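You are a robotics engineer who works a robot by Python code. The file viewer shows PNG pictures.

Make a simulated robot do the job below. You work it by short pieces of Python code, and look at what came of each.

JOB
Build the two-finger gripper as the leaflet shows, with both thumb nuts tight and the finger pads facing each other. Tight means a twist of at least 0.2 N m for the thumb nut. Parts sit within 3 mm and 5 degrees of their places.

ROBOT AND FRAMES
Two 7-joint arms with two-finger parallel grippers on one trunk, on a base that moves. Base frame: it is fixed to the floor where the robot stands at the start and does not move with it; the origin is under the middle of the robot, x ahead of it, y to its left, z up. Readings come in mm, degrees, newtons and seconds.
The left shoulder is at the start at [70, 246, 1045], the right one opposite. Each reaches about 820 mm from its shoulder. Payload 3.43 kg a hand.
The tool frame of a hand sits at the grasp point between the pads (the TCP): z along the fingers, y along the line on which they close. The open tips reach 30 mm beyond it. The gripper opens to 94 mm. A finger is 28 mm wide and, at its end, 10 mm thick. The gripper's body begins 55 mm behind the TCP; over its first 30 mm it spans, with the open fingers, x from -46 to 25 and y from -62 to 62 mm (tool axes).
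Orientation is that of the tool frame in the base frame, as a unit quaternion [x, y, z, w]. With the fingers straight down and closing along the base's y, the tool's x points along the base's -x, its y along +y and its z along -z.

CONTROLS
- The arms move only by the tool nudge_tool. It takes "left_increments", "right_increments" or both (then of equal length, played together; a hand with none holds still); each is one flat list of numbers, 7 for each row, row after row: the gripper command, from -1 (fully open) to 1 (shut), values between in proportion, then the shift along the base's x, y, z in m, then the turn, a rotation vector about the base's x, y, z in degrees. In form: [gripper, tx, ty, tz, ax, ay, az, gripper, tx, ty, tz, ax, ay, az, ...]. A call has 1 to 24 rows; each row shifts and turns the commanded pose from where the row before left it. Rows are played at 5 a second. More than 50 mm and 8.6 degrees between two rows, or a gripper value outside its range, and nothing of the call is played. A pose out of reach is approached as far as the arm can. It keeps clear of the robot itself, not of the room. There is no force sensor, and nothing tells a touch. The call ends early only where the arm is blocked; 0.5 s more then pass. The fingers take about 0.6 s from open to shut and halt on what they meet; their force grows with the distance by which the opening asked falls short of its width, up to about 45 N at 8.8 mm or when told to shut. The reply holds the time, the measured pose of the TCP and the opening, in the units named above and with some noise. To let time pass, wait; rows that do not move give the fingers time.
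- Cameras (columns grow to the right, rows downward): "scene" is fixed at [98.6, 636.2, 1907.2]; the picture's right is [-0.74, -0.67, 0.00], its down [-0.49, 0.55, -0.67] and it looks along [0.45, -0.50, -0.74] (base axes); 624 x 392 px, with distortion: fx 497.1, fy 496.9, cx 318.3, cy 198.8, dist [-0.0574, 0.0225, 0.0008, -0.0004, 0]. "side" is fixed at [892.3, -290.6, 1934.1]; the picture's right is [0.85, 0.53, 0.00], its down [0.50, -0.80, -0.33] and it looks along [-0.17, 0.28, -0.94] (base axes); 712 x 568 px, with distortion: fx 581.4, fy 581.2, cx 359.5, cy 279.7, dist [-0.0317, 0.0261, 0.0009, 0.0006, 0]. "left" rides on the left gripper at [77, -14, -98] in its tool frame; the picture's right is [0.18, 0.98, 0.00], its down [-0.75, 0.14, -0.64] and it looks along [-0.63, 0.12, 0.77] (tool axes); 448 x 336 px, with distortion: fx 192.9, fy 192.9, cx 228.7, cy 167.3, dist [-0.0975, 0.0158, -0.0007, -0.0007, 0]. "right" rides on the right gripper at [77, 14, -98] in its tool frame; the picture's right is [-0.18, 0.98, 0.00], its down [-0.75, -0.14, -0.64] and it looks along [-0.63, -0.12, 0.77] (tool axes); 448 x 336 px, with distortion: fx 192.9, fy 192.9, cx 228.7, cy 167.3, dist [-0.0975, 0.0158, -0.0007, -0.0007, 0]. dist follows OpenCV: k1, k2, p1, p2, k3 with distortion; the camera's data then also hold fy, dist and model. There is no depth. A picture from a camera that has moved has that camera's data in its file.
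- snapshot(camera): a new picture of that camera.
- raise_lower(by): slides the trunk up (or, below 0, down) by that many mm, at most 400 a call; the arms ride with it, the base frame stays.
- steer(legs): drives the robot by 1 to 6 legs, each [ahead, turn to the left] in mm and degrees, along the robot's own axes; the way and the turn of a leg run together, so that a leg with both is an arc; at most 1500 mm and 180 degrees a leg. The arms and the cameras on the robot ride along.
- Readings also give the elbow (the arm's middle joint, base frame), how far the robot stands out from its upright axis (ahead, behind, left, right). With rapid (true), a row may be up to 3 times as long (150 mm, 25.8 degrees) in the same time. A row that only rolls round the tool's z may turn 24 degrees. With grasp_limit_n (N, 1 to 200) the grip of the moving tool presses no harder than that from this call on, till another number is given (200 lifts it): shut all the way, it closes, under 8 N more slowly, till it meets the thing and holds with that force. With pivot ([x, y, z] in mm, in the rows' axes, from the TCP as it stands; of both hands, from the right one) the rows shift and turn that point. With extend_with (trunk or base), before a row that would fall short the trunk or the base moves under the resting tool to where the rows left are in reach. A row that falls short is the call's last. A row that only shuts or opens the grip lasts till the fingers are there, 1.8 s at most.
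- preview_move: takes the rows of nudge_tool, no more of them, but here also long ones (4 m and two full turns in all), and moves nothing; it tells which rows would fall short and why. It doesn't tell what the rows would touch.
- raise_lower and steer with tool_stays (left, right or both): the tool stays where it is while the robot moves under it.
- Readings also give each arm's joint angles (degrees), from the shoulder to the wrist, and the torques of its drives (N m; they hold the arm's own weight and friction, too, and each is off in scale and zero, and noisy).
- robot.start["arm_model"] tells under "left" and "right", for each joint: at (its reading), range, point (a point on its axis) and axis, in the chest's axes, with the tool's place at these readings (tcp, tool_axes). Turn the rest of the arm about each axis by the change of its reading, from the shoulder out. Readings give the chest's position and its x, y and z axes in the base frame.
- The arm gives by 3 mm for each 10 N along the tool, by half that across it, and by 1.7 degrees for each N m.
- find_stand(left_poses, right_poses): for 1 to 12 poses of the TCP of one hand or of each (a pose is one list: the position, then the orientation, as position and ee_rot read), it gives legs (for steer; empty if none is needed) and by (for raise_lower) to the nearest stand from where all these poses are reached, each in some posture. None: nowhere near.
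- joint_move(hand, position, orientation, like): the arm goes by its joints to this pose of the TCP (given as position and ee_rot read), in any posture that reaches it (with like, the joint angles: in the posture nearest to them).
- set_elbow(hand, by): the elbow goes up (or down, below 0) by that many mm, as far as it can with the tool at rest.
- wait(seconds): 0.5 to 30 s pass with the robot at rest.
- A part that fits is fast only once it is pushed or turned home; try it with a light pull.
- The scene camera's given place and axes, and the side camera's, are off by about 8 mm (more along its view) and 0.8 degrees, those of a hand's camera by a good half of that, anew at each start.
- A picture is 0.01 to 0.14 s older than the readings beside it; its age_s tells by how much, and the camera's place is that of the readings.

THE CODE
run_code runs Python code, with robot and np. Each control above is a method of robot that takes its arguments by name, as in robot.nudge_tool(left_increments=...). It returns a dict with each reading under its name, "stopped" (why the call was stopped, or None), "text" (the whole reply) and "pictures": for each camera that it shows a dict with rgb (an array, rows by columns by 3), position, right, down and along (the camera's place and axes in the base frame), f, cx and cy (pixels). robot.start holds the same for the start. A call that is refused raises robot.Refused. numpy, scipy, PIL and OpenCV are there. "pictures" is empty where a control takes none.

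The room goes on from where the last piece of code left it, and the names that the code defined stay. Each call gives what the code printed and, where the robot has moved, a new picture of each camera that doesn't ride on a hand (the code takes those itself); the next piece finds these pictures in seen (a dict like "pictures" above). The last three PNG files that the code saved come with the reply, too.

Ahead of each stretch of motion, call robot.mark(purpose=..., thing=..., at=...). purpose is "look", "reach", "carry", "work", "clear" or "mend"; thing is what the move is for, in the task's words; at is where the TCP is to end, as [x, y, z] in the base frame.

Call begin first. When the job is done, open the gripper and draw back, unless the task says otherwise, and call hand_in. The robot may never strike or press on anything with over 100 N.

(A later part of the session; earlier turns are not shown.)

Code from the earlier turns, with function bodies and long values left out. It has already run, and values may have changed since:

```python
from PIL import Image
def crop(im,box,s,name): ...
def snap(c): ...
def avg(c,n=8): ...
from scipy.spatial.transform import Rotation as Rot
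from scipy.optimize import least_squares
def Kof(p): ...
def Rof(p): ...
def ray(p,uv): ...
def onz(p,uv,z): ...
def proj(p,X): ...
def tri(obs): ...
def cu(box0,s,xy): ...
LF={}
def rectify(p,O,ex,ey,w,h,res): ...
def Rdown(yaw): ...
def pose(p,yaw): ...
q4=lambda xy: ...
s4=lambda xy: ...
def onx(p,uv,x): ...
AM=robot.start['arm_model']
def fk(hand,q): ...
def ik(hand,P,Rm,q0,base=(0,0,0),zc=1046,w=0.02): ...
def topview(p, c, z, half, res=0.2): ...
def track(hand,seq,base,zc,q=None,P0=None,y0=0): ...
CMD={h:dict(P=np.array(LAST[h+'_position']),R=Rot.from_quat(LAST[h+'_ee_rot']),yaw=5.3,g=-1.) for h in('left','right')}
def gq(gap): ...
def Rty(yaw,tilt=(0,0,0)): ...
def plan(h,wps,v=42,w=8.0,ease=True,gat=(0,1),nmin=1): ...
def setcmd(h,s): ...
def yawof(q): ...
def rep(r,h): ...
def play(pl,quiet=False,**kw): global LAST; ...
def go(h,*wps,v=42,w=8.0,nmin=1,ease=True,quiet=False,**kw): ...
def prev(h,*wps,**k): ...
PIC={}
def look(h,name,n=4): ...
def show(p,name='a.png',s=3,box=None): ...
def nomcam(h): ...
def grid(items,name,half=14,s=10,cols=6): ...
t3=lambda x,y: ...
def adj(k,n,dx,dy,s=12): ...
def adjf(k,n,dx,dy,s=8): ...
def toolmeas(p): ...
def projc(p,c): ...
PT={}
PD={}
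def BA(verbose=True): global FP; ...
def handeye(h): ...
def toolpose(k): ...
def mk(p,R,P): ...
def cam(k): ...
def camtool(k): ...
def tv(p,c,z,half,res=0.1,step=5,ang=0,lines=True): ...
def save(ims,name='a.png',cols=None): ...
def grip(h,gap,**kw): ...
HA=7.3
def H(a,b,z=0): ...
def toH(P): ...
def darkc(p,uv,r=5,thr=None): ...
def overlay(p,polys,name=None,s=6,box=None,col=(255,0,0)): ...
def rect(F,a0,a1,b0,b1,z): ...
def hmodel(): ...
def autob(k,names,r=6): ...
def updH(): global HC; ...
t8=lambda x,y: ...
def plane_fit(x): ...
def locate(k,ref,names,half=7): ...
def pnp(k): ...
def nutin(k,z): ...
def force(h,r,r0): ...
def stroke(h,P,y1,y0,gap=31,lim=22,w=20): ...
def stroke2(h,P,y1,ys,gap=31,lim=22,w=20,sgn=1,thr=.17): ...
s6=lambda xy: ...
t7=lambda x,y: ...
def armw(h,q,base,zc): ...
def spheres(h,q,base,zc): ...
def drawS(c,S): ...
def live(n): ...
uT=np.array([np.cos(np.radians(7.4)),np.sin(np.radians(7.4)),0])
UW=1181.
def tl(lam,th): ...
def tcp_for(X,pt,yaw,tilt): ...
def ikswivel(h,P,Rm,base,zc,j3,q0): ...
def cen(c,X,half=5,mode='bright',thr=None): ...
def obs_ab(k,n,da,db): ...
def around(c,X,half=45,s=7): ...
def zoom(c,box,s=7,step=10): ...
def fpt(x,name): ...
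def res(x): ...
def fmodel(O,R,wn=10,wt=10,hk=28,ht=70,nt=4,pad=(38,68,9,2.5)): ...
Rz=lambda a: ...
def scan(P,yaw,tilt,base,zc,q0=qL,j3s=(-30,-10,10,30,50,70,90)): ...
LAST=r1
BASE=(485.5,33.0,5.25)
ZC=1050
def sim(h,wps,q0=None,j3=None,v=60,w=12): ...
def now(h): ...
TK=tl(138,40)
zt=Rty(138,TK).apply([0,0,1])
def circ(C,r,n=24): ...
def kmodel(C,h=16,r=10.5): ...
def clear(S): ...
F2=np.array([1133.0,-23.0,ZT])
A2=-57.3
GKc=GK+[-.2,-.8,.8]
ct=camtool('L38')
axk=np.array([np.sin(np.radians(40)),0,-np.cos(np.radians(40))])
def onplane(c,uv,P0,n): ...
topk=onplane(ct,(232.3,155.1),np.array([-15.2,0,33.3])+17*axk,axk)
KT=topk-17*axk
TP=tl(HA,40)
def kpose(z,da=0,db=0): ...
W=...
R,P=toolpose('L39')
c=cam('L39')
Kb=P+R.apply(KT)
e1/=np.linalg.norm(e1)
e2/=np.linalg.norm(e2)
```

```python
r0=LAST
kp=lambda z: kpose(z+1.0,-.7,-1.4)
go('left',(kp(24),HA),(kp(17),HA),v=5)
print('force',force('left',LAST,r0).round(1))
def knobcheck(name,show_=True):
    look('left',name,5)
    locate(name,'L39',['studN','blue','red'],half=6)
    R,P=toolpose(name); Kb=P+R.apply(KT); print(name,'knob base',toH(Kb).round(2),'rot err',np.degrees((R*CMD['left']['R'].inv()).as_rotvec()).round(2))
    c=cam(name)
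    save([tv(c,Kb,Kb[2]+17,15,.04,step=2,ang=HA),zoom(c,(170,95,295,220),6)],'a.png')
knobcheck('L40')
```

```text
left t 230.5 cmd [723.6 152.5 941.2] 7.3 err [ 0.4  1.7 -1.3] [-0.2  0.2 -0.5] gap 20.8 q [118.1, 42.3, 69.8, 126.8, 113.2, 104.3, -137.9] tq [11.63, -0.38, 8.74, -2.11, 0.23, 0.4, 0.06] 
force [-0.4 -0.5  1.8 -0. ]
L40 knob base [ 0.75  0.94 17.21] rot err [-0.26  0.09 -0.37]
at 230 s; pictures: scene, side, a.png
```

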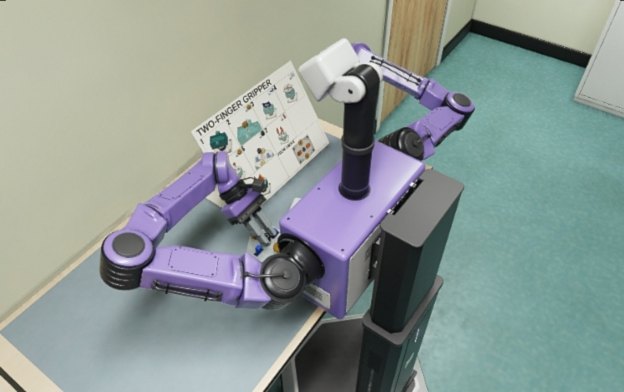

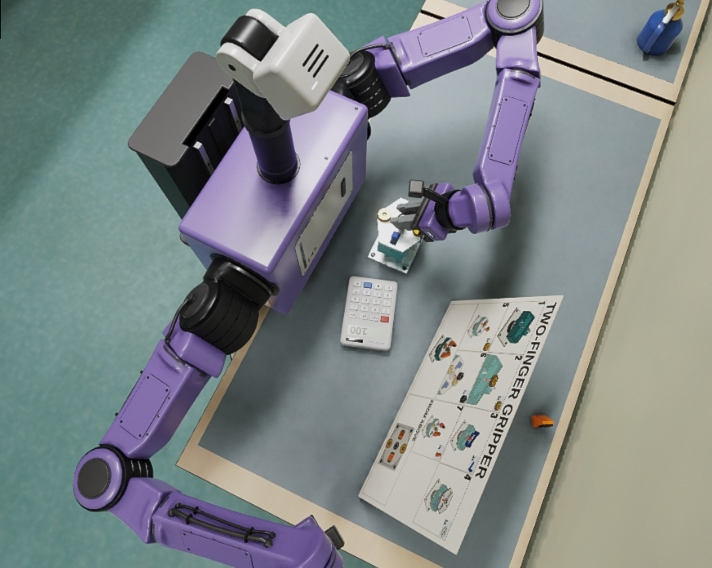

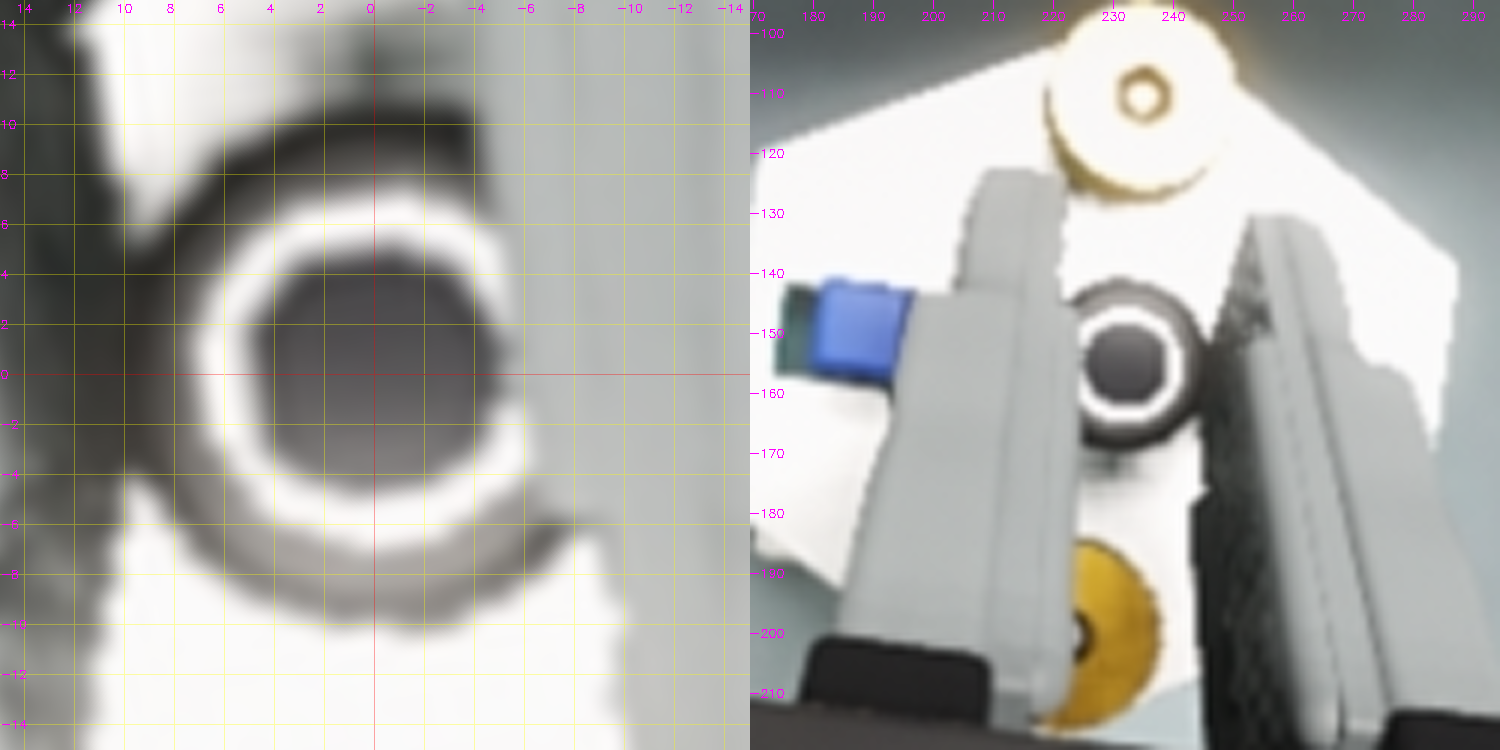

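```python
robot.mark(purpose='work',thing='knob',at=kp(14).round().tolist())
r0=LAST
kp=lambda z: kpose(z+1.0,-.9,-1.6)
for z in (13,10):
    go('left',(kp(z),HA),v=2.5,quiet=True)
    print(z,'force',force('left',LAST,r0).round(1),(np.array(LAST['left_position'])-CMD['left']['P']).round(1))
    knobcheck('L41_%d'%z)
```

```text
13 force [0.9 2.4 9.5 0. ] [0.8 0.7 3.7]
L41_13 knob base [ 0.36  0.48 16.28] rot err [-0.11  0.11 -0.28]
10 force [ 1.8  1.6 18.4  0. ] [0.9 0.7 6.7]
L41_10 knob base [ 0.38  0.51 16.21] rot err [-0.18  0.19 -0.26]
at 232 s; pictures: scene, side, a.png
```

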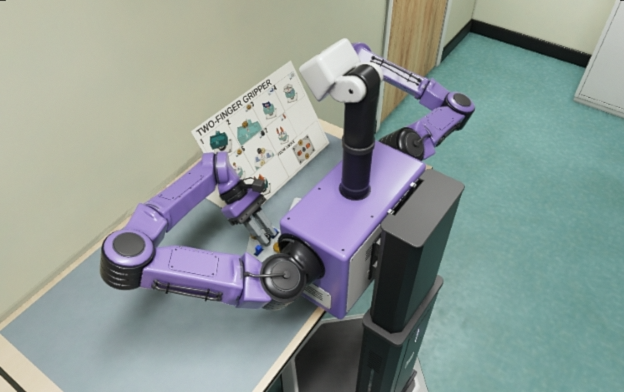

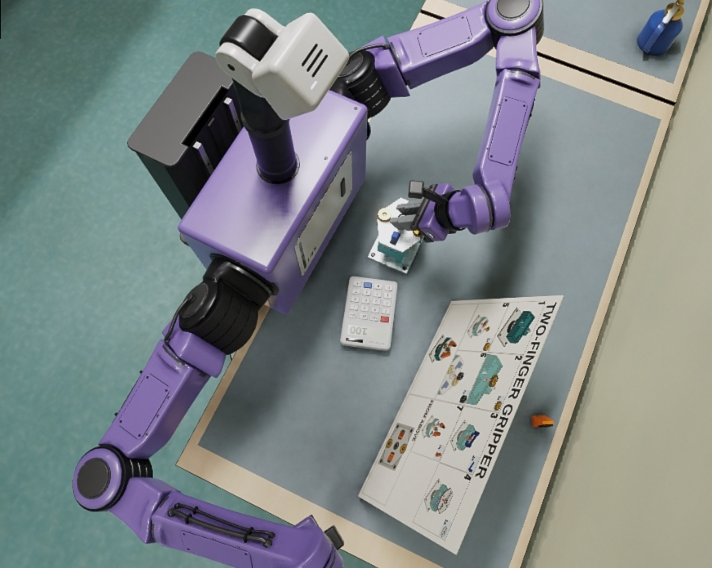

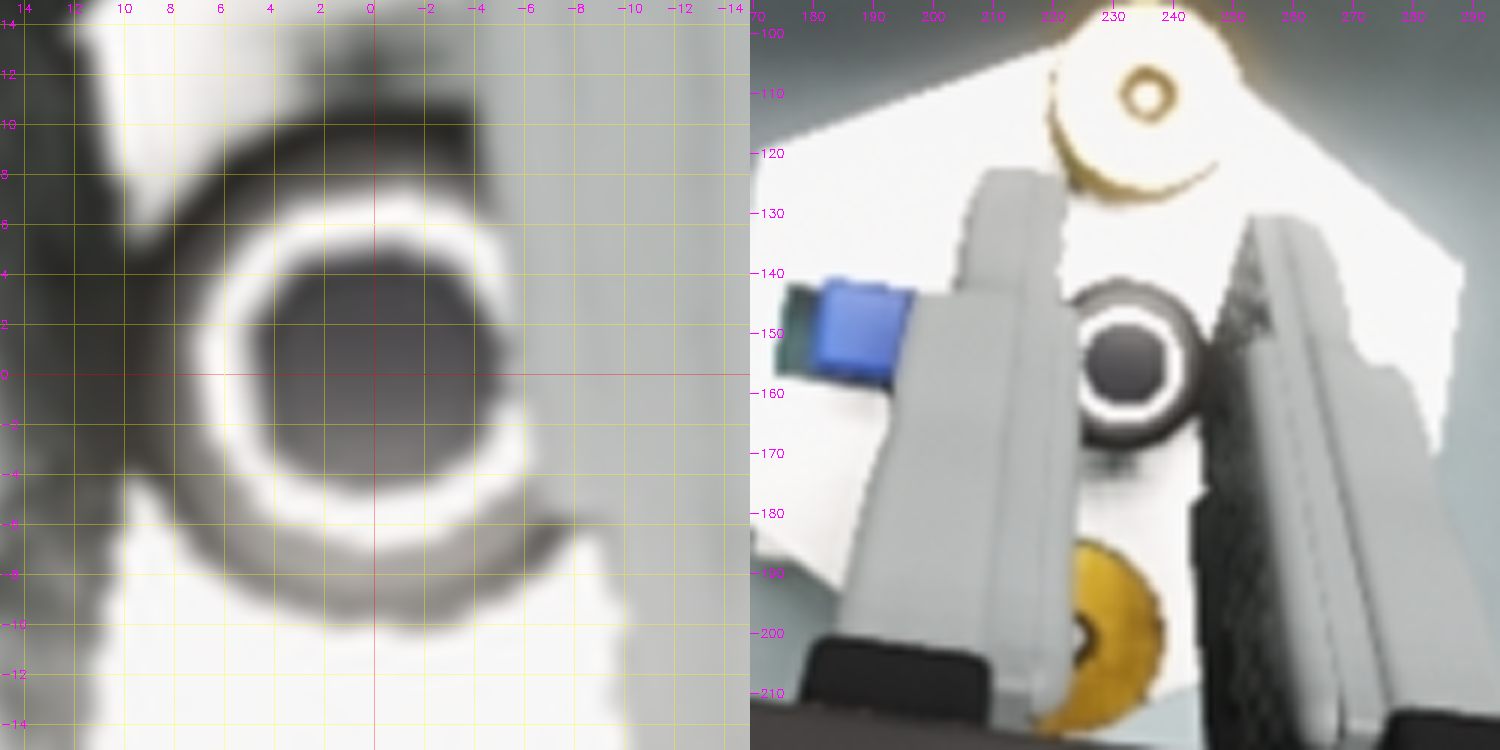

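```python
out=[]
for k,p in PIC.items():
    if p['hand'] not in('left','right'): continue
    if k[0]=='L' and int(k[1:3].strip('_'))<20: continue
    if k[0]=='R' and (k[1]=='t' or int(k[1:])<18): continue
    c=cam(k); X=H(.6,.6,15); u=proj(c,X)[0]; d=X-c['position']
    if 10<u[0]<438 and 10<u[1]<205 and d@c['along']>.4*np.linalg.norm(d): print(k,u.round(),np.linalg.norm(d).round(),'angle from vertical',np.degrees(np.arccos(-d[2]/np.linalg.norm(d))).round())
```

```text
L21 [267. 156.] 174.0 angle from vertical 38.0
L22 [268. 159.] 168.0 angle from vertical 39.0
L23 [270. 163.] 165.0 angle from vertical 40.0
L24 [204. 102.] 136.0 angle from vertical 22.0
L25 [241. 178.] 170.0 angle from vertical 43.0
L26 [241. 178.] 169.0 angle from vertical 43.0
L27 [241. 179.] 170.0 angle from vertical 43.0
L28 [241. 178.] 170.0 angle from vertical 43.0
L29 [241. 179.] 170.0 angle from vertical 43.0
L30 [203. 101.] 133.0 angle from vertical 22.0
L31 [185. 128.] 145.0 angle from vertical 31.0
L32 [210. 178.] 164.0 angle from vertical 44.0
L33 [231. 182.] 168.0 angle from vertical 44.0
L34 [230. 154.] 198.0 angle from vertical 36.0
R18 [193. 140.] 164.0 angle from vertical 33.0
R19 [189. 148.] 156.0 angle from vertical 36.0
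R20 [186. 118.] 140.0 angle from vertical 28.0
R21 [186. 119.] 141.0 angle from vertical 28.0
R22 [185. 117.] 140.0 angle from vertical 28.0
R23 [188. 119.] 141.0 angle from vertical 28.0
R24 [186. 117.] 141.0 angle from vertical 28.0
R25 [221.  88.] 124.0 angle from vertical 18.0
R26 [213.  74.] 170.0 angle from vertical 14.0
R27 [214.  75.] 170.0 angle from vertical 14.0
L39 [226. 157.] 173.0 angle from vertical 7.0
L40 [229. 156.] 160.0 angle from vertical 7.0
L41_13 [229. 157.] 159.0 angle from vertical 8.0
L41_10 [229. 157.] 159.0 angle from vertical 8.0
at 232 s; pictures: none, as the robot has not moved
```

```python
ims=[]
ks=['L31','L34','L33','R18','R19','R24']
for k in ks:
    c=cam(k); b=around(c,H(.6,.6,14),28)
    im=zoom(c,b,11,10); g=im.astype(float); lo,hi=np.percentile(g,[15,99.5]); ims.append(np.clip((g-lo)/(hi-lo),0,1).__pow__(1.5).__mul__(255).astype(np.uint8))
save(ims,'a.png',3)
save([overlay(cam(k),[circ(H(.6,.6,4.3),10.5),circ(H(.6,.6,16.3),10.5),circ(H(.6,.6,16.3),4.5),circ(H(.6,.6,22.3),4.5)],None,11,around(cam(k),H(.6,.6,14),28)) for k in ks],'b.png',3)
```

```text
at 232 s; pictures: a.png, b.png
```

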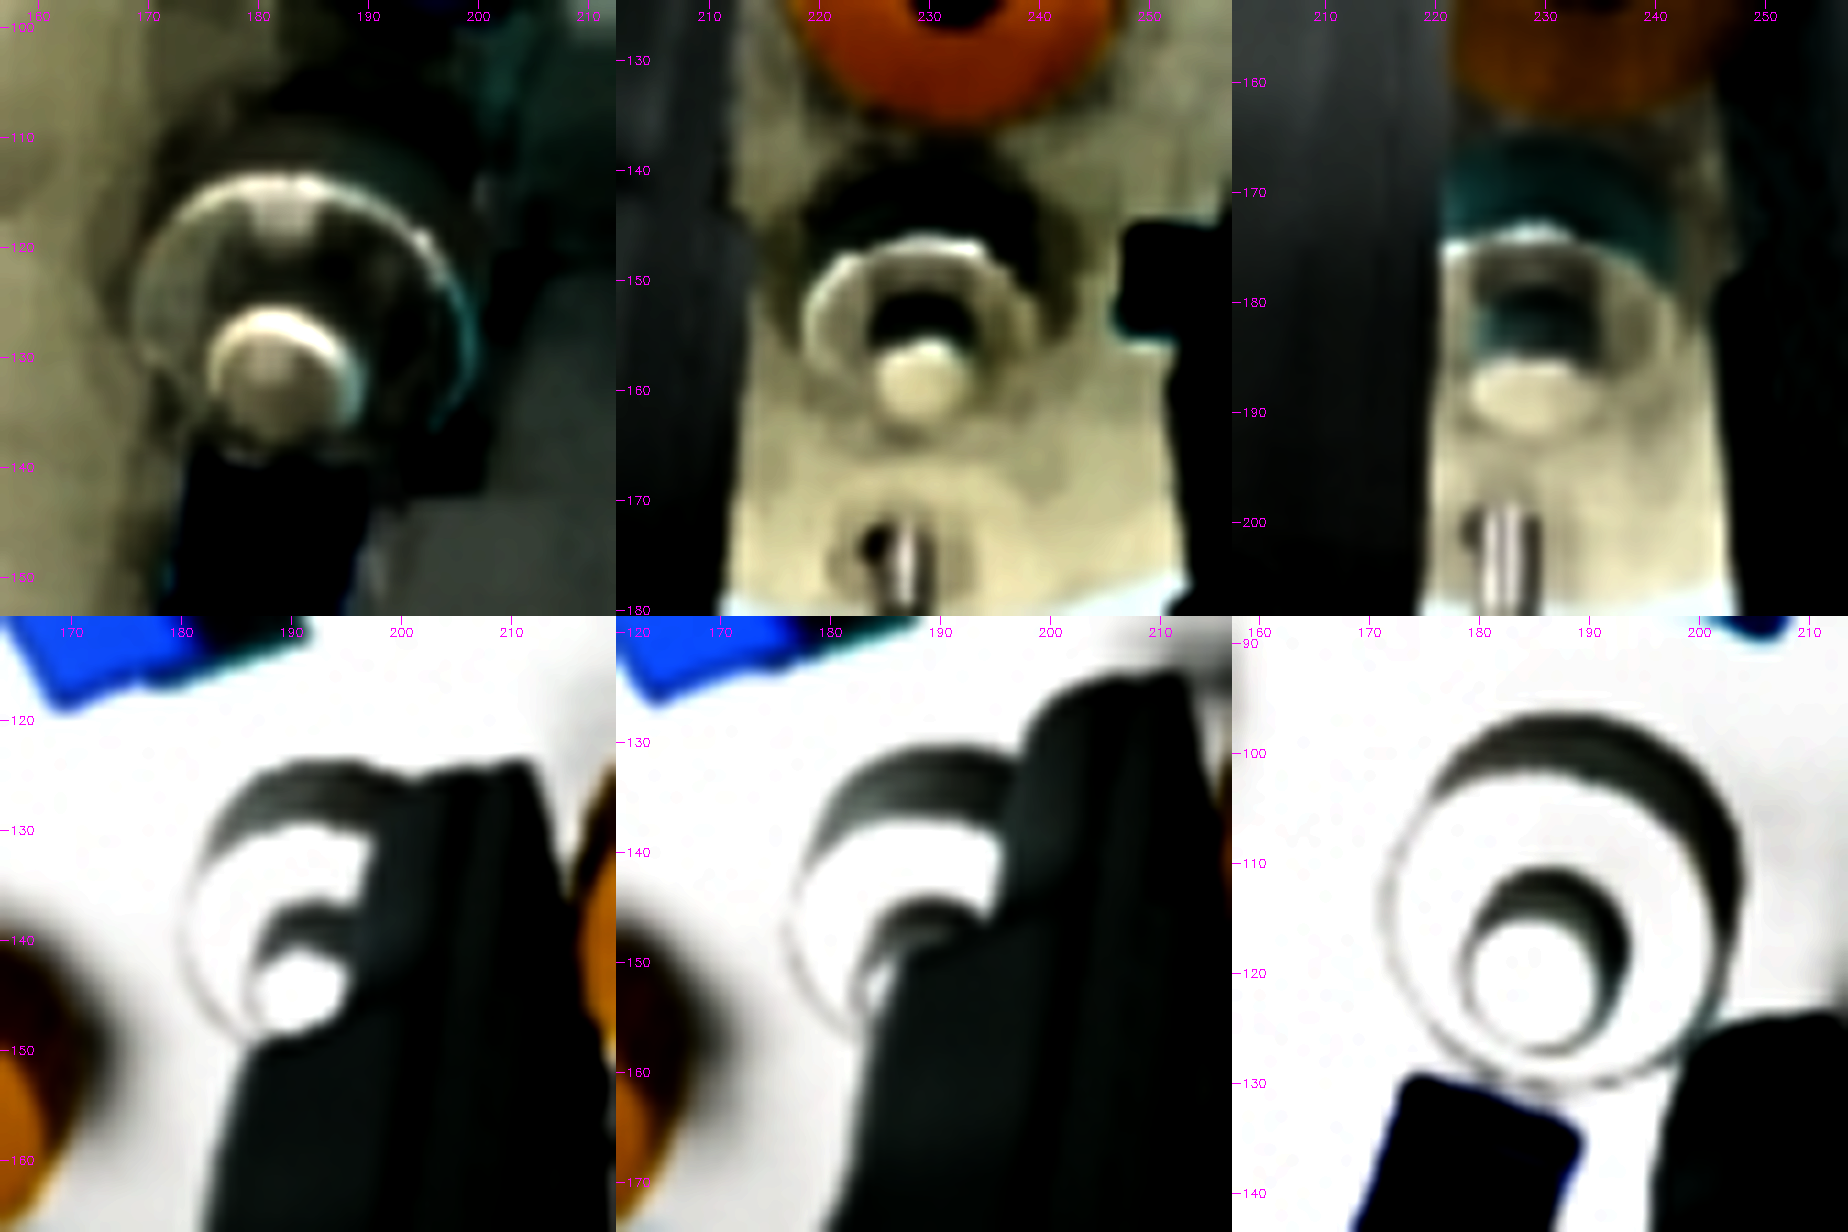

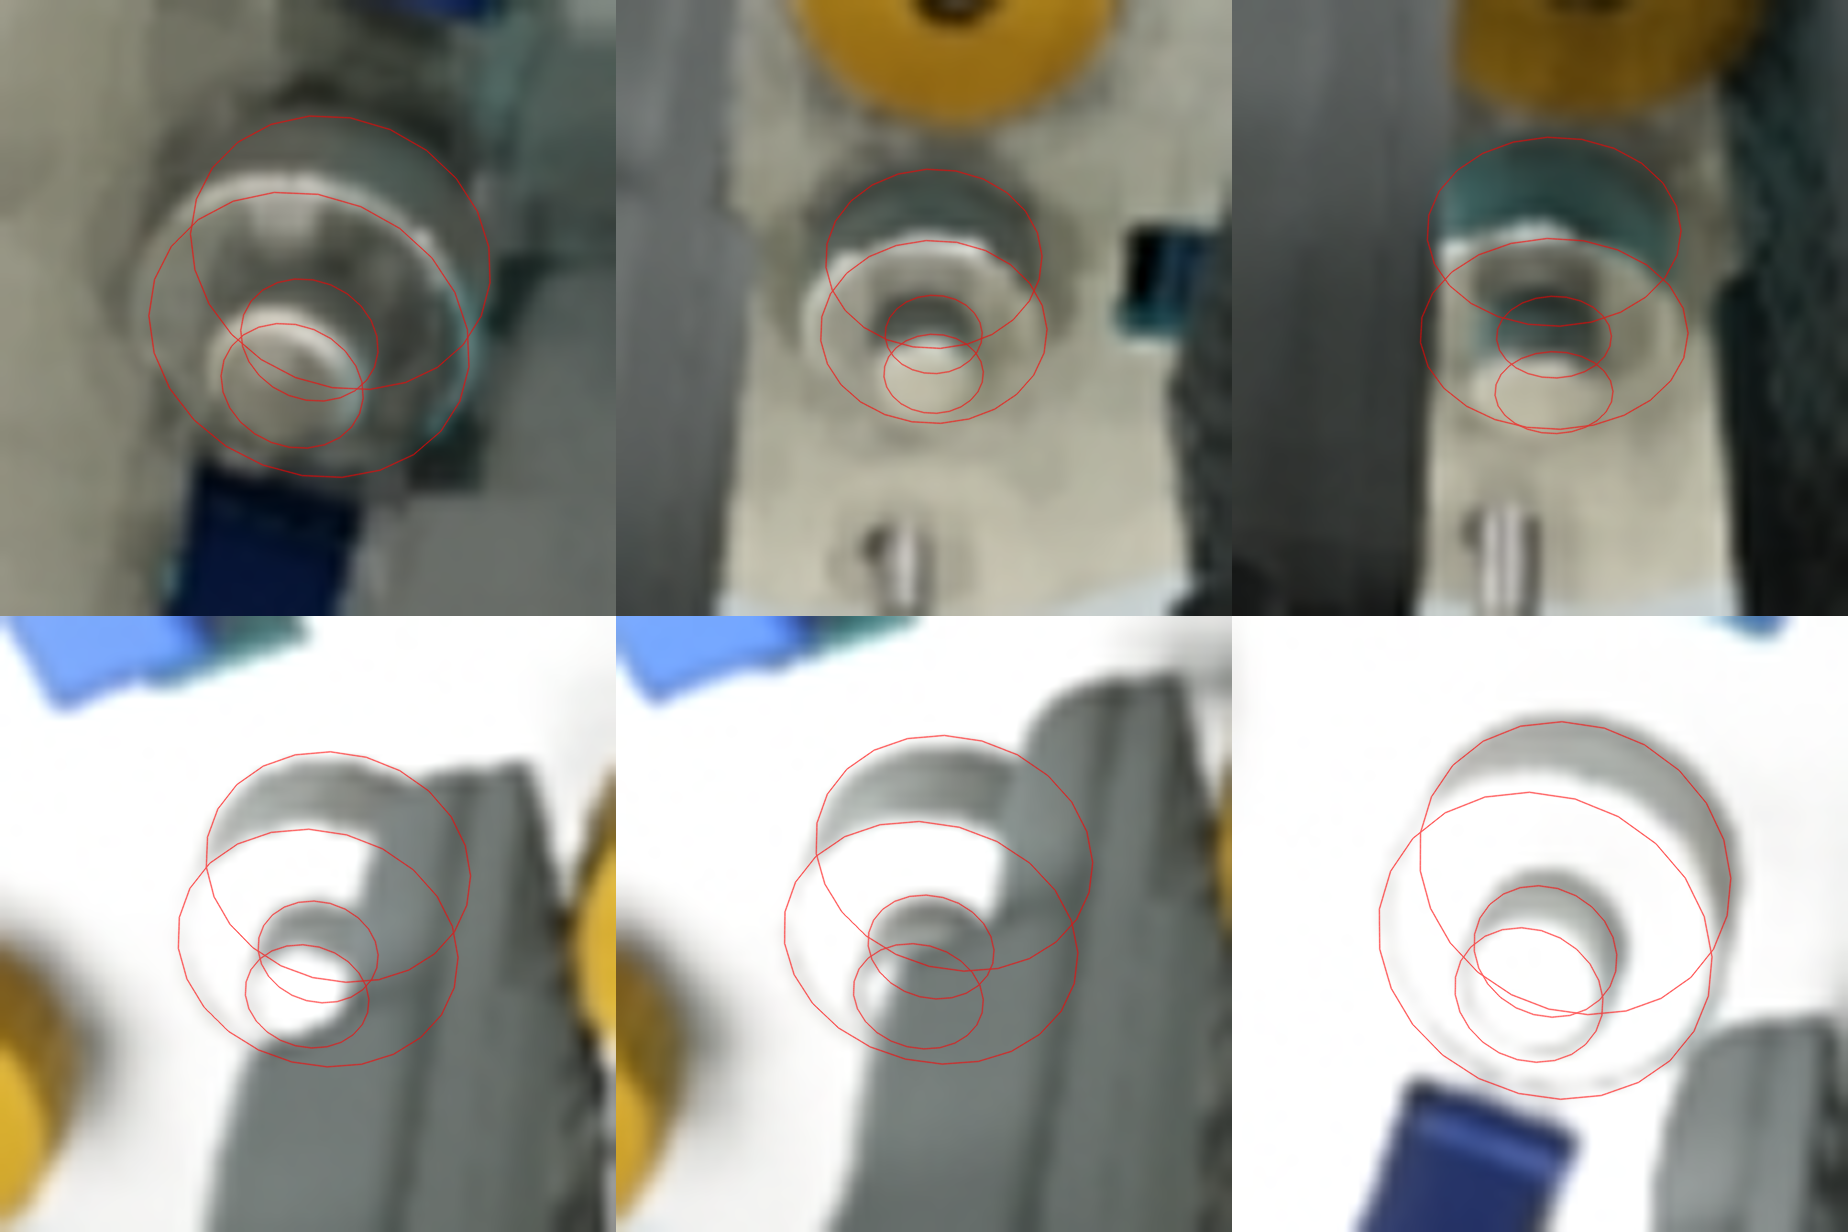

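```python
go('left',(kp(18.6),HA),v=4,quiet=True)
print('force',force('left',LAST,r0).round(1),(np.array(LAST['left_position'])-CMD['left']['P']).round(1))
knobcheck('L42')
```

```text
force [ 0.8  1.  -6.5 -0.1] [ 0.8  0.7 -1.8]
L42 knob base [ 0.43  0.46 16.28] rot err [-0.1   0.07 -0.29]
at 233 s; pictures: scene, side, a.png
```

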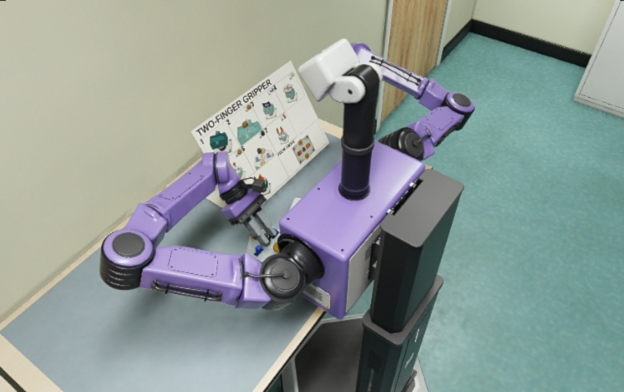

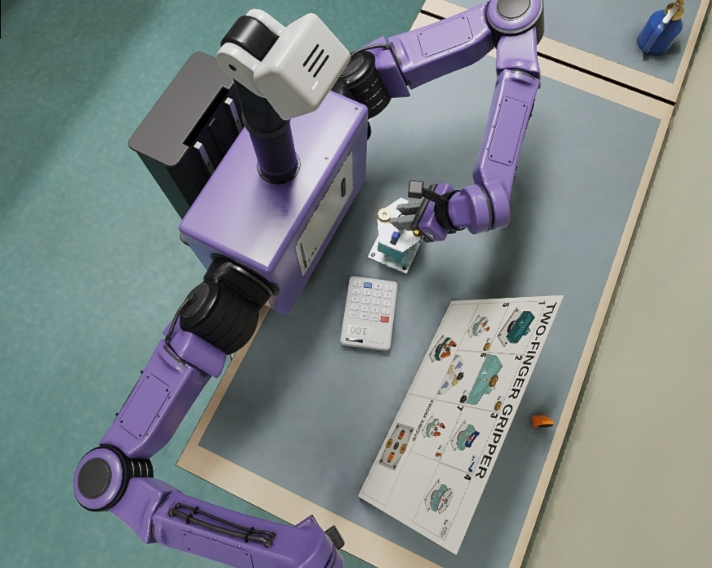

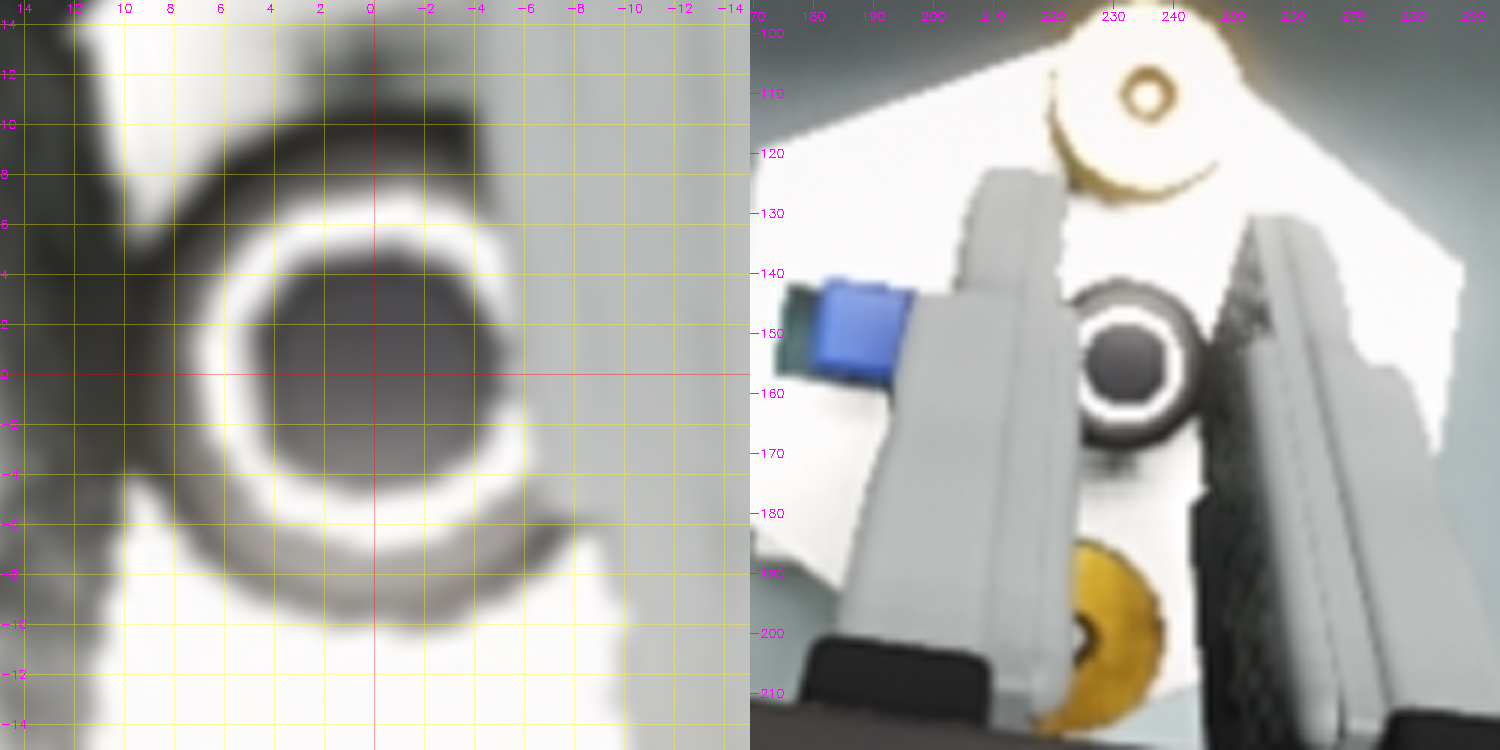

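```python
FDIM=(9.9,9.9,22,64.3,3.3,(36,62,8.5,2.2))
M=fmodel(F2,Rz(A2),*FDIM)
save([overlay(cam(k),M,None,8,(305,10,410,115)) for k in ('L36','L37')],'a.png')
def fgrasp(O,ang,th,hn=2,hz=37,tz=14):
    yaw=ang+180; T=tl(yaw,th); return tcp_for(np.array(O)+Rz(ang).apply([hn,0,hz]),(0,0,tz),yaw,T),yaw,T
for th in (55,60,65,70):
  for hz,tz in ((37,14),(42,18)):
    P,yaw,T=fgrasp(F2,A2,th,hz=hz,tz=tz)
    for j3 in (60,72,85):
        q,e=ikswivel('left',P,Rty(yaw,T).as_matrix(),BASE,ZC,j3,np.array([90,15,j3,71,120,20,-40.]))
        print(th,hz,tz,j3,q.round(),round(e,1),[int(x) for x in clear(spheres('left',q,BASE,ZC))])
```

```text
55 37 14 60 [ 98.   9.  60.  70. 135.  16. -38.] 0.0 [7, 13, 26, 43, -15, 18]
55 37 14 72 [ 91.  13.  72.  70. 108.  23. -25.] 0.0 [9, 13, 26, 43, -15, 18]
55 37 14 85 [ 82.  14.  85.  70.  89.  31. -22.] 0.0 [11, 13, 26, 43, -15, 18]
55 42 18 60 [ 99.  10.  60.  71. 134.  16. -37.] 0.0 [5, 13, 27, 50, -14, 18]
55 42 18 72 [ 92.  13.  72.  71. 107.  23. -24.] 0.0 [7, 13, 27, 50, -14, 18]
55 42 18 85 [ 83.  15.  85.  71.  89.  31. -21.] 0.0 [9, 13, 27, 50, -14, 18]
60 37 14 60 [ 97.  11.  60.  71. 153.  10. -55.] 0.0 [15, 13, 27, 35, -17, 18]
60 37 14 72 [ 89.  14.  72.  71. 114.  16. -30.] 0.0 [17, 13, 27, 35, -17, 18]
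60 37 14 85 [ 81.  16.  85.  71.  93.  24. -24.] 0.0 [19, 13, 27, 35, -17, 18]
60 42 18 60 [ 98.  12.  60.  73. 151.  10. -53.] 0.0 [13, 13, 29, 42, -15, 18]
60 42 18 72 [ 90.  15.  72.  73. 113.  16. -28.] 0.0 [15, 15, 29, 42, -15, 18]
60 42 18 85 [ 81.  17.  85.  73.  92.  24. -22.] 0.0 [15, 15, 29, 42, -15, 18]
65 37 14 60 [ 92.  14.  65.  72. 164.   7. -70.] 0.4 [23, 13, 29, 27, -17, 18]
65 37 14 72 [ 87.  15.  72.  72. 130.  10. -44.] 0.0 [25, 13, 29, 27, -17, 18]
65 37 14 85 [ 79.  17.  85.  72. 100.  17. -29.] 0.0 [25, 15, 29, 27, -17, 18]
65 42 18 60 [ 93.  15.  64.  74. 164.   7. -69.] 0.4 [21, 15, 30, 34, -14, 18]
65 42 18 72 [ 88.  16.  72.  74. 128.  10. -41.] 0.0 [21, 15, 30, 34, -14, 18]
65 42 18 85 [ 80.  18.  85.  74.  99.  18. -27.] 0.0 [21, 15, 30, 34, -14, 18]
70 37 14 60 [ 85.  17.  73.  73. 164.   6. -78.] 1.2 [31, 15, 30, 20, -15, 18]
70 37 14 72 [ 85.  17.  74.  73. 164.   7. -79.] 0.2 [32, 15, 30, 19, -14, 18]
70 37 14 85 [ 77.  18.  85.  73. 115.  11. -42.] 0.0 [32, 15, 30, 19, -14, 18]
70 42 18 60 [ 86.  17.  73.  74. 164.   6. -77.] 1.2 [28, 15, 32, 26, -11, 18]
70 42 18 72 [ 86.  18.  73.  74. 164.   6. -78.] 0.1 [29, 15, 32, 26, -11, 18]
70 42 18 85 [ 78.  19.  85.  74. 113.  12. -39.] 0.0 [29, 15, 31, 25, -11, 18]
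at 233 s; pictures: a.png
```

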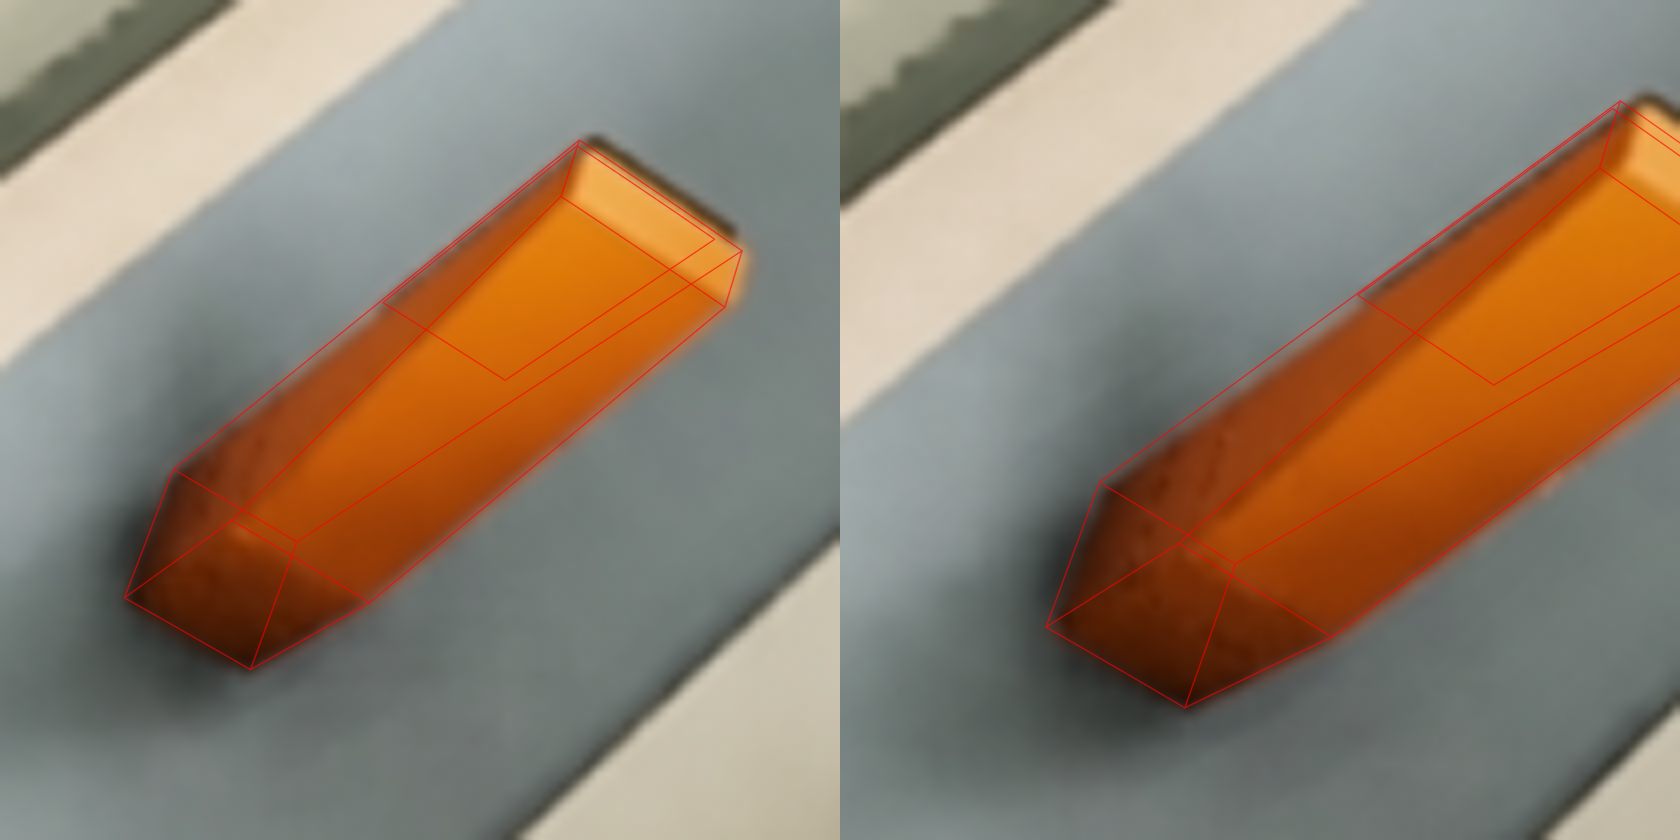

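```python
c=cam('R28')
for u in [(30/2.5,3/2.5),(200/2.5,140/2.5),(390/2.5,272/2.5)]: X=onz(c,u,0); print('skirting foot',X.round(),(X@uT).round())
for u in [(3/2.5,28/2.5),(200/2.5,163/2.5),(380/2.5,293/2.5)]:
    print('skirting top',[(z,(onz(c,u,z)@uT).round()) for z in (60,80,100)])
q=np.array(LAST['left_joint angles']);P,R,pts=fk('left',q); print('links',[np.linalg.norm(pts[i]-pts[j]).round() for i,j in((1,3),(3,5))],np.linalg.norm(P-pts[5]).round(),pts[1].round())
show('R28','a.png',6,(0,0,180,130))
sd=live('side'); sc=live('scene'); show(sc,'b.png',3,(200,0,624,330))
print(robot.start['text'][:1500])
```

```text
skirting foot [ 1343. -1101.     0.] 1190.0
skirting foot [1323. -795.    0.] 1210.0
skirting foot [1252. -371.   -0.] 1194.0
skirting top [(60, np.float64(1225.0)), (80, np.float64(1212.0)), (100, np.float64(1199.0))]
skirting top [(60, np.float64(1215.0)), (80, np.float64(1202.0)), (100, np.float64(1189.0))]
skirting top [(60, np.float64(1216.0)), (80, np.float64(1203.0)), (100, np.float64(1191.0))]
links [np.float64(291.0), np.float64(336.0)] 190.0 [ 70. 246.   0.]
clock: 0.0
left_position: [371.7, 204.3, 1088.0]
left_ee_rot: [0.0, 1.0, 0.0, 0.0]
left_finger_gap: 94.0
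left_joint angles: [152.3, 54.2, 62.7, 116.0, 88.8, 122.7, -166.1]
left_joint torques: [9.7, -4.98, 8.43, -4.43, -0.02, 0.07, 0.09]
left_elbow: [171.0, 466.1, 1208.8]
right_position: [352.3, -67.1, 1176.5]
right_ee_rot: [0.0, 1.0, 0.0, 0.0]
right_finger_gap: 94.2
right_joint angles: [169.6, 19.6, 53.0, 95.8, 17.8, -114.5, 89.5]
right_joint torques: [8.09, 1.82, 3.06, -6.6, 0.01, -0.01, 0.14]
right_elbow: [139.2, -322.5, 1320.0]
trunk travel left (down, up): [-625.0, 215.0]
robot x, y, heading: [0.5, -1.3, -0.2]
stands out: [427.0, 272.0, 541.0, 395.0]
chest position: [0.3, -0.1, 1046.1]
chest axes: [[1.0, 0.0, -0.0001], [0.0, 1.0, -0.0001], [0.0001, 0.0001, 1.0]]
at 233 s; pictures: a.png, b.png
```

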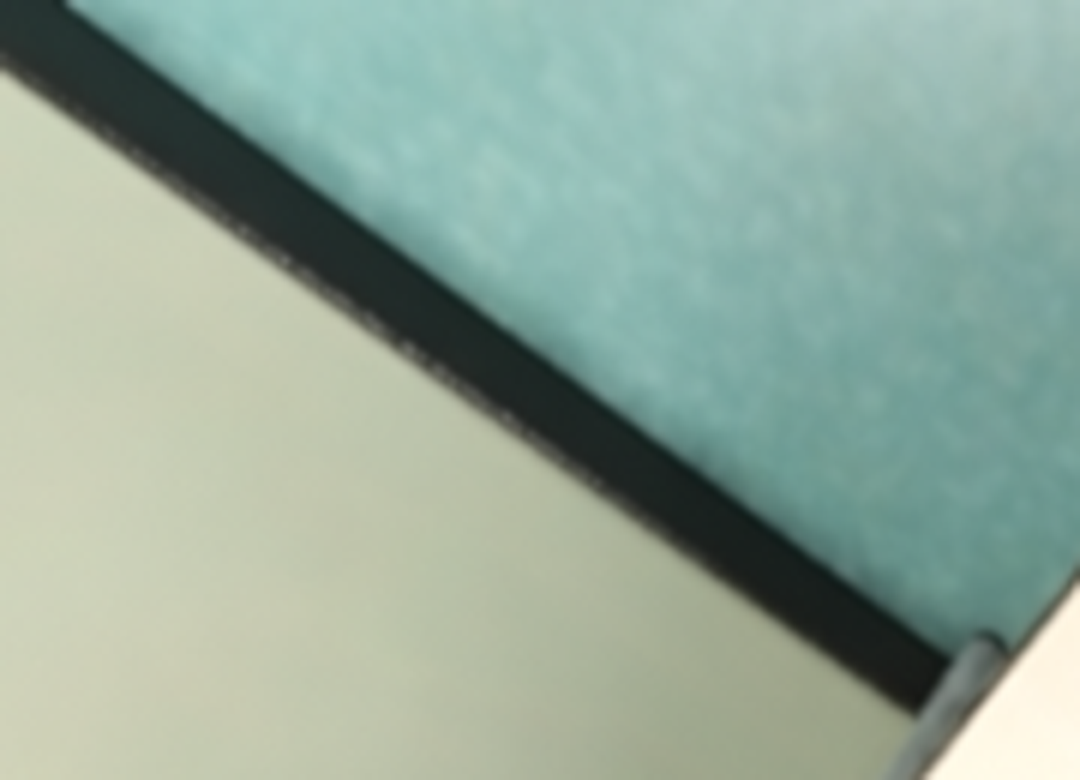

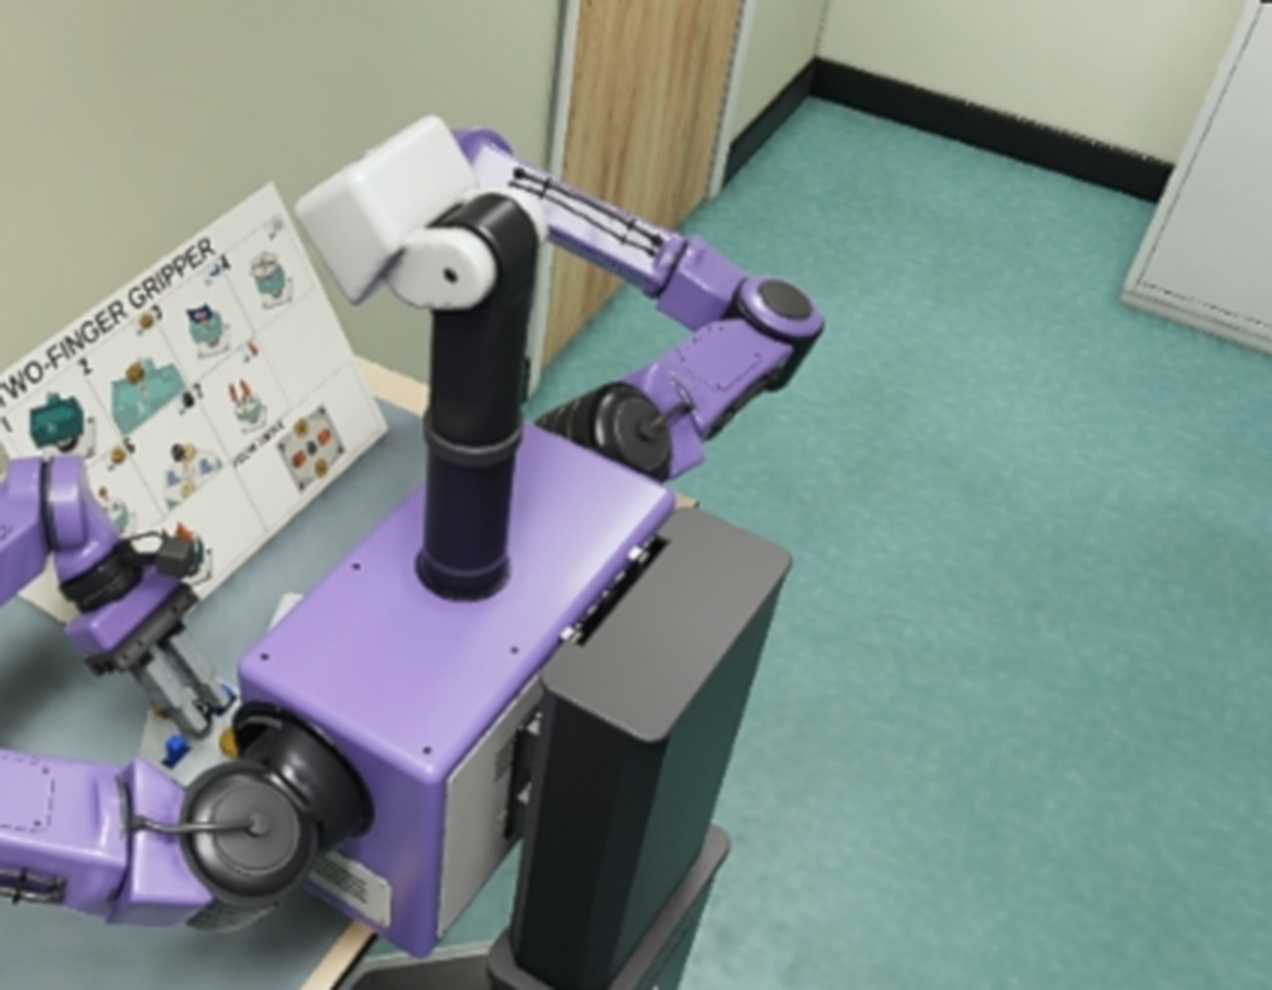

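```python
c=cam('R28')
for u in [(70/6,3/6),(500/6,325/6),(945/6,652/6)]: X=onz(c,u,0); print('skirting foot',X.round(),(X@uT).round())
for u in [(808/3+200,98/3),(728/3+200,180/3)]: X=onz(sc,u,0); print('scene skirting foot',X.round(),(X@uT).round())
print(AM['right']['range'],UW)
def fg2(O,ang,th,hz,tz,side='pad',hn=3.5):
    lam=ang+180; yaw=lam if side=='pad' else ang; T=tl(lam,th); return tcp_for(np.array(O)+Rz(ang).apply([hn,0,hz]),(0,0,tz),yaw,T),yaw,T
def elbow_family(h,P,Rm,base,zc,q0):
    """IK solutions by swivel angle (0 = elbow straight up)"""
    Rb=Rz(base[2]).as_matrix(); o=np.array([base[0],base[1],zc]); Pc=Rb.T@(P-o); Rc=Rb.T@Rm
    sh=fk(h,q0)[2][1]; W=Pc-Rc[:,2]*190; d=np.linalg.norm(W-sh)
    if d>622: return []
    e=(W-sh)/d; a=(291**2-336**2+d*d)/(2*d); r=np.sqrt(max(291**2-a*a,0)); up=np.array([0,0,1.])-e*e[2]; up/=np.linalg.norm(up); sg=-1 if h=='right' else 1; out=sg*np.cross(up,e)
    rg=np.array(AM[h]['range']); res=[]; q=np.array(q0,float)
    for sw in (60,45,30,15,0):
        E=sh+a*e+r*(np.cos(np.radians(sw))*up+np.sin(np.radians(sw))*out)
        def f(q):
            p,R,pts=fk(h,q); return np.r_[p-Pc,Rot.from_matrix(R@Rc.T).as_rotvec()*300,(pts[3]-E)*.1]
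        s=least_squares(f,np.clip(q,rg[:,0]+.1,rg[:,1]-.1),bounds=(rg[:,0],rg[:,1]),max_nfev=30); q=s.x
        if np.linalg.norm(s.fun[:6])<2: res.append((sw,q.copy()))
    return res
import time;t=time.time()
for base in ((485,33,20),(485,33,30),(520,40,20)):
  for zc in (1180,1250):
    for th in (0,8):
        P,yaw,T=fg2(F2,A2,th,48,16)
        for sw,q in elbow_family('right',P,Rty(yaw,T).as_matrix(),base,zc,[110,20,50,70,-30,-70,0]):
            if sw in(45,15): print(base,zc,th,sw,q.round(),[int(x) for x in clear(spheres('right',q,base,zc))])
print(time.time()-t)
```

```text
skirting foot [ 1342. -1102.     0.] 1188.0
skirting foot [1303. -787.    0.] 1190.0
skirting foot [1245. -366.    0.] 1188.0
scene skirting foot [ 1525. -2657.     0.] 1171.0
scene skirting foot [ 1475. -2198.     0.] 1179.0
[[-66.0, 170.0], [-23.0, 147.0], [-147.0, 147.0], [2.0, 144.0], [-164.0, 164.0], [-164.0, 164.0], [-172.0, 172.0]] 1181.0
(485, 33, 20) 1180 0 45 [107.  30.  36.  73. -40. -64. -60.] [4, 11, -6, 114, 66, 23]
(485, 33, 20) 1180 0 15 [115.  13.  10.  73.  -8. -51. -81.] [10, 12, -6, 114, 66, 23]
(485, 33, 20) 1180 8 45 [108.  28.  37.  76. -49. -66. -50.] [-3, 12, 1, 112, 55, 23]
(485, 33, 20) 1180 8 15 [116.  10.  11.  76. -20. -51. -69.] [2, 12, 1, 112, 55, 23]
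(485, 33, 20) 1250 0 45 [ 96.  28.  39.  66. -43. -59. -63.] [10, 12, -6, 114, 66, 23]
(485, 33, 20) 1250 0 15 [104.  12.  11.  66. -10. -47. -82.] [15, 12, -6, 114, 66, 23]
(485, 33, 20) 1250 8 45 [ 97.  25.  39.  68. -54. -61. -51.] [1, 12, 1, 112, 55, 23]
(485, 33, 20) 1250 8 15 [105.   9.  12.  68. -23. -46. -69.] [6, 12, 1, 112, 55, 23]
(485, 33, 30) 1180 0 45 [117.  45.  26.  86. -46. -60. -57.] [13, 12, -6, 114, 66, 23]
(485, 33, 30) 1180 0 15 [124.  24.   2.  86. -13. -44. -81.] [18, 12, -6, 114, 66, 23]
(485, 33, 30) 1180 8 45 [117.  43.  27.  88. -55. -63. -46.] [4, 12, 1, 112, 55, 23]
(485, 33, 30) 1180 8 15 [124.  21.   3.  88. -27. -44. -67.] [10, 12, 1, 112, 55, 23]
(485, 33, 30) 1250 0 45 [104.  44.  32.  79. -51. -54. -58.] [18, 12, -6, 114, 66, 23]
(485, 33, 30) 1250 0 15 [111.  25.   5.  79. -16. -39. -82.] [24, 12, -6, 114, 66, 23]
(485, 33, 30) 1250 8 45 [104.  41.  32.  81. -61. -57. -46.] [9, 12, 1, 112, 55, 23]
(485, 33, 30) 1250 8 15 [112.  22.   6.  81. -32. -39. -65.] [16, 12, 1, 112, 55, 23]
(520, 40, 20) 1180 0 45 [112.  33.  34.  85. -45. -60. -55.] [13, 12, -6, 114, 66, 23]
(520, 40, 20) 1180 0 15 [121.  13.   9.  85. -12. -45. -79.] [18, 12, -6, 114, 66, 23]
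(520, 40, 20) 1180 8 45 [112.  31.  34.  87. -54. -63. -44.] [4, 12, 1, 112, 55, 23]
(520, 40, 20) 1180 8 15 [121.  11.  11.  87. -26. -45. -65.] [10, 12, 1, 112, 55, 23]
(520, 40, 20) 1250 0 45 [101.  31.  36.  78. -50. -54. -57.] [18, 12, -6, 114, 66, 23]
(520, 40, 20) 1250 0 15 [109.  13.  10.  78. -15. -40. -80.] [24, 12, -6, 114, 66, 23]
(520, 40, 20) 1250 8 45 [101.  29.  36.  80. -60. -58. -45.] [9, 12, 1, 112, 55, 23]
(520, 40, 20) 1250 8 15 [110.  10.  11.  80. -30. -40. -64.] [15, 12, 1, 112, 55, 23]
3.683173894882202
at 233 s; pictures: none, as the robot has not moved
```

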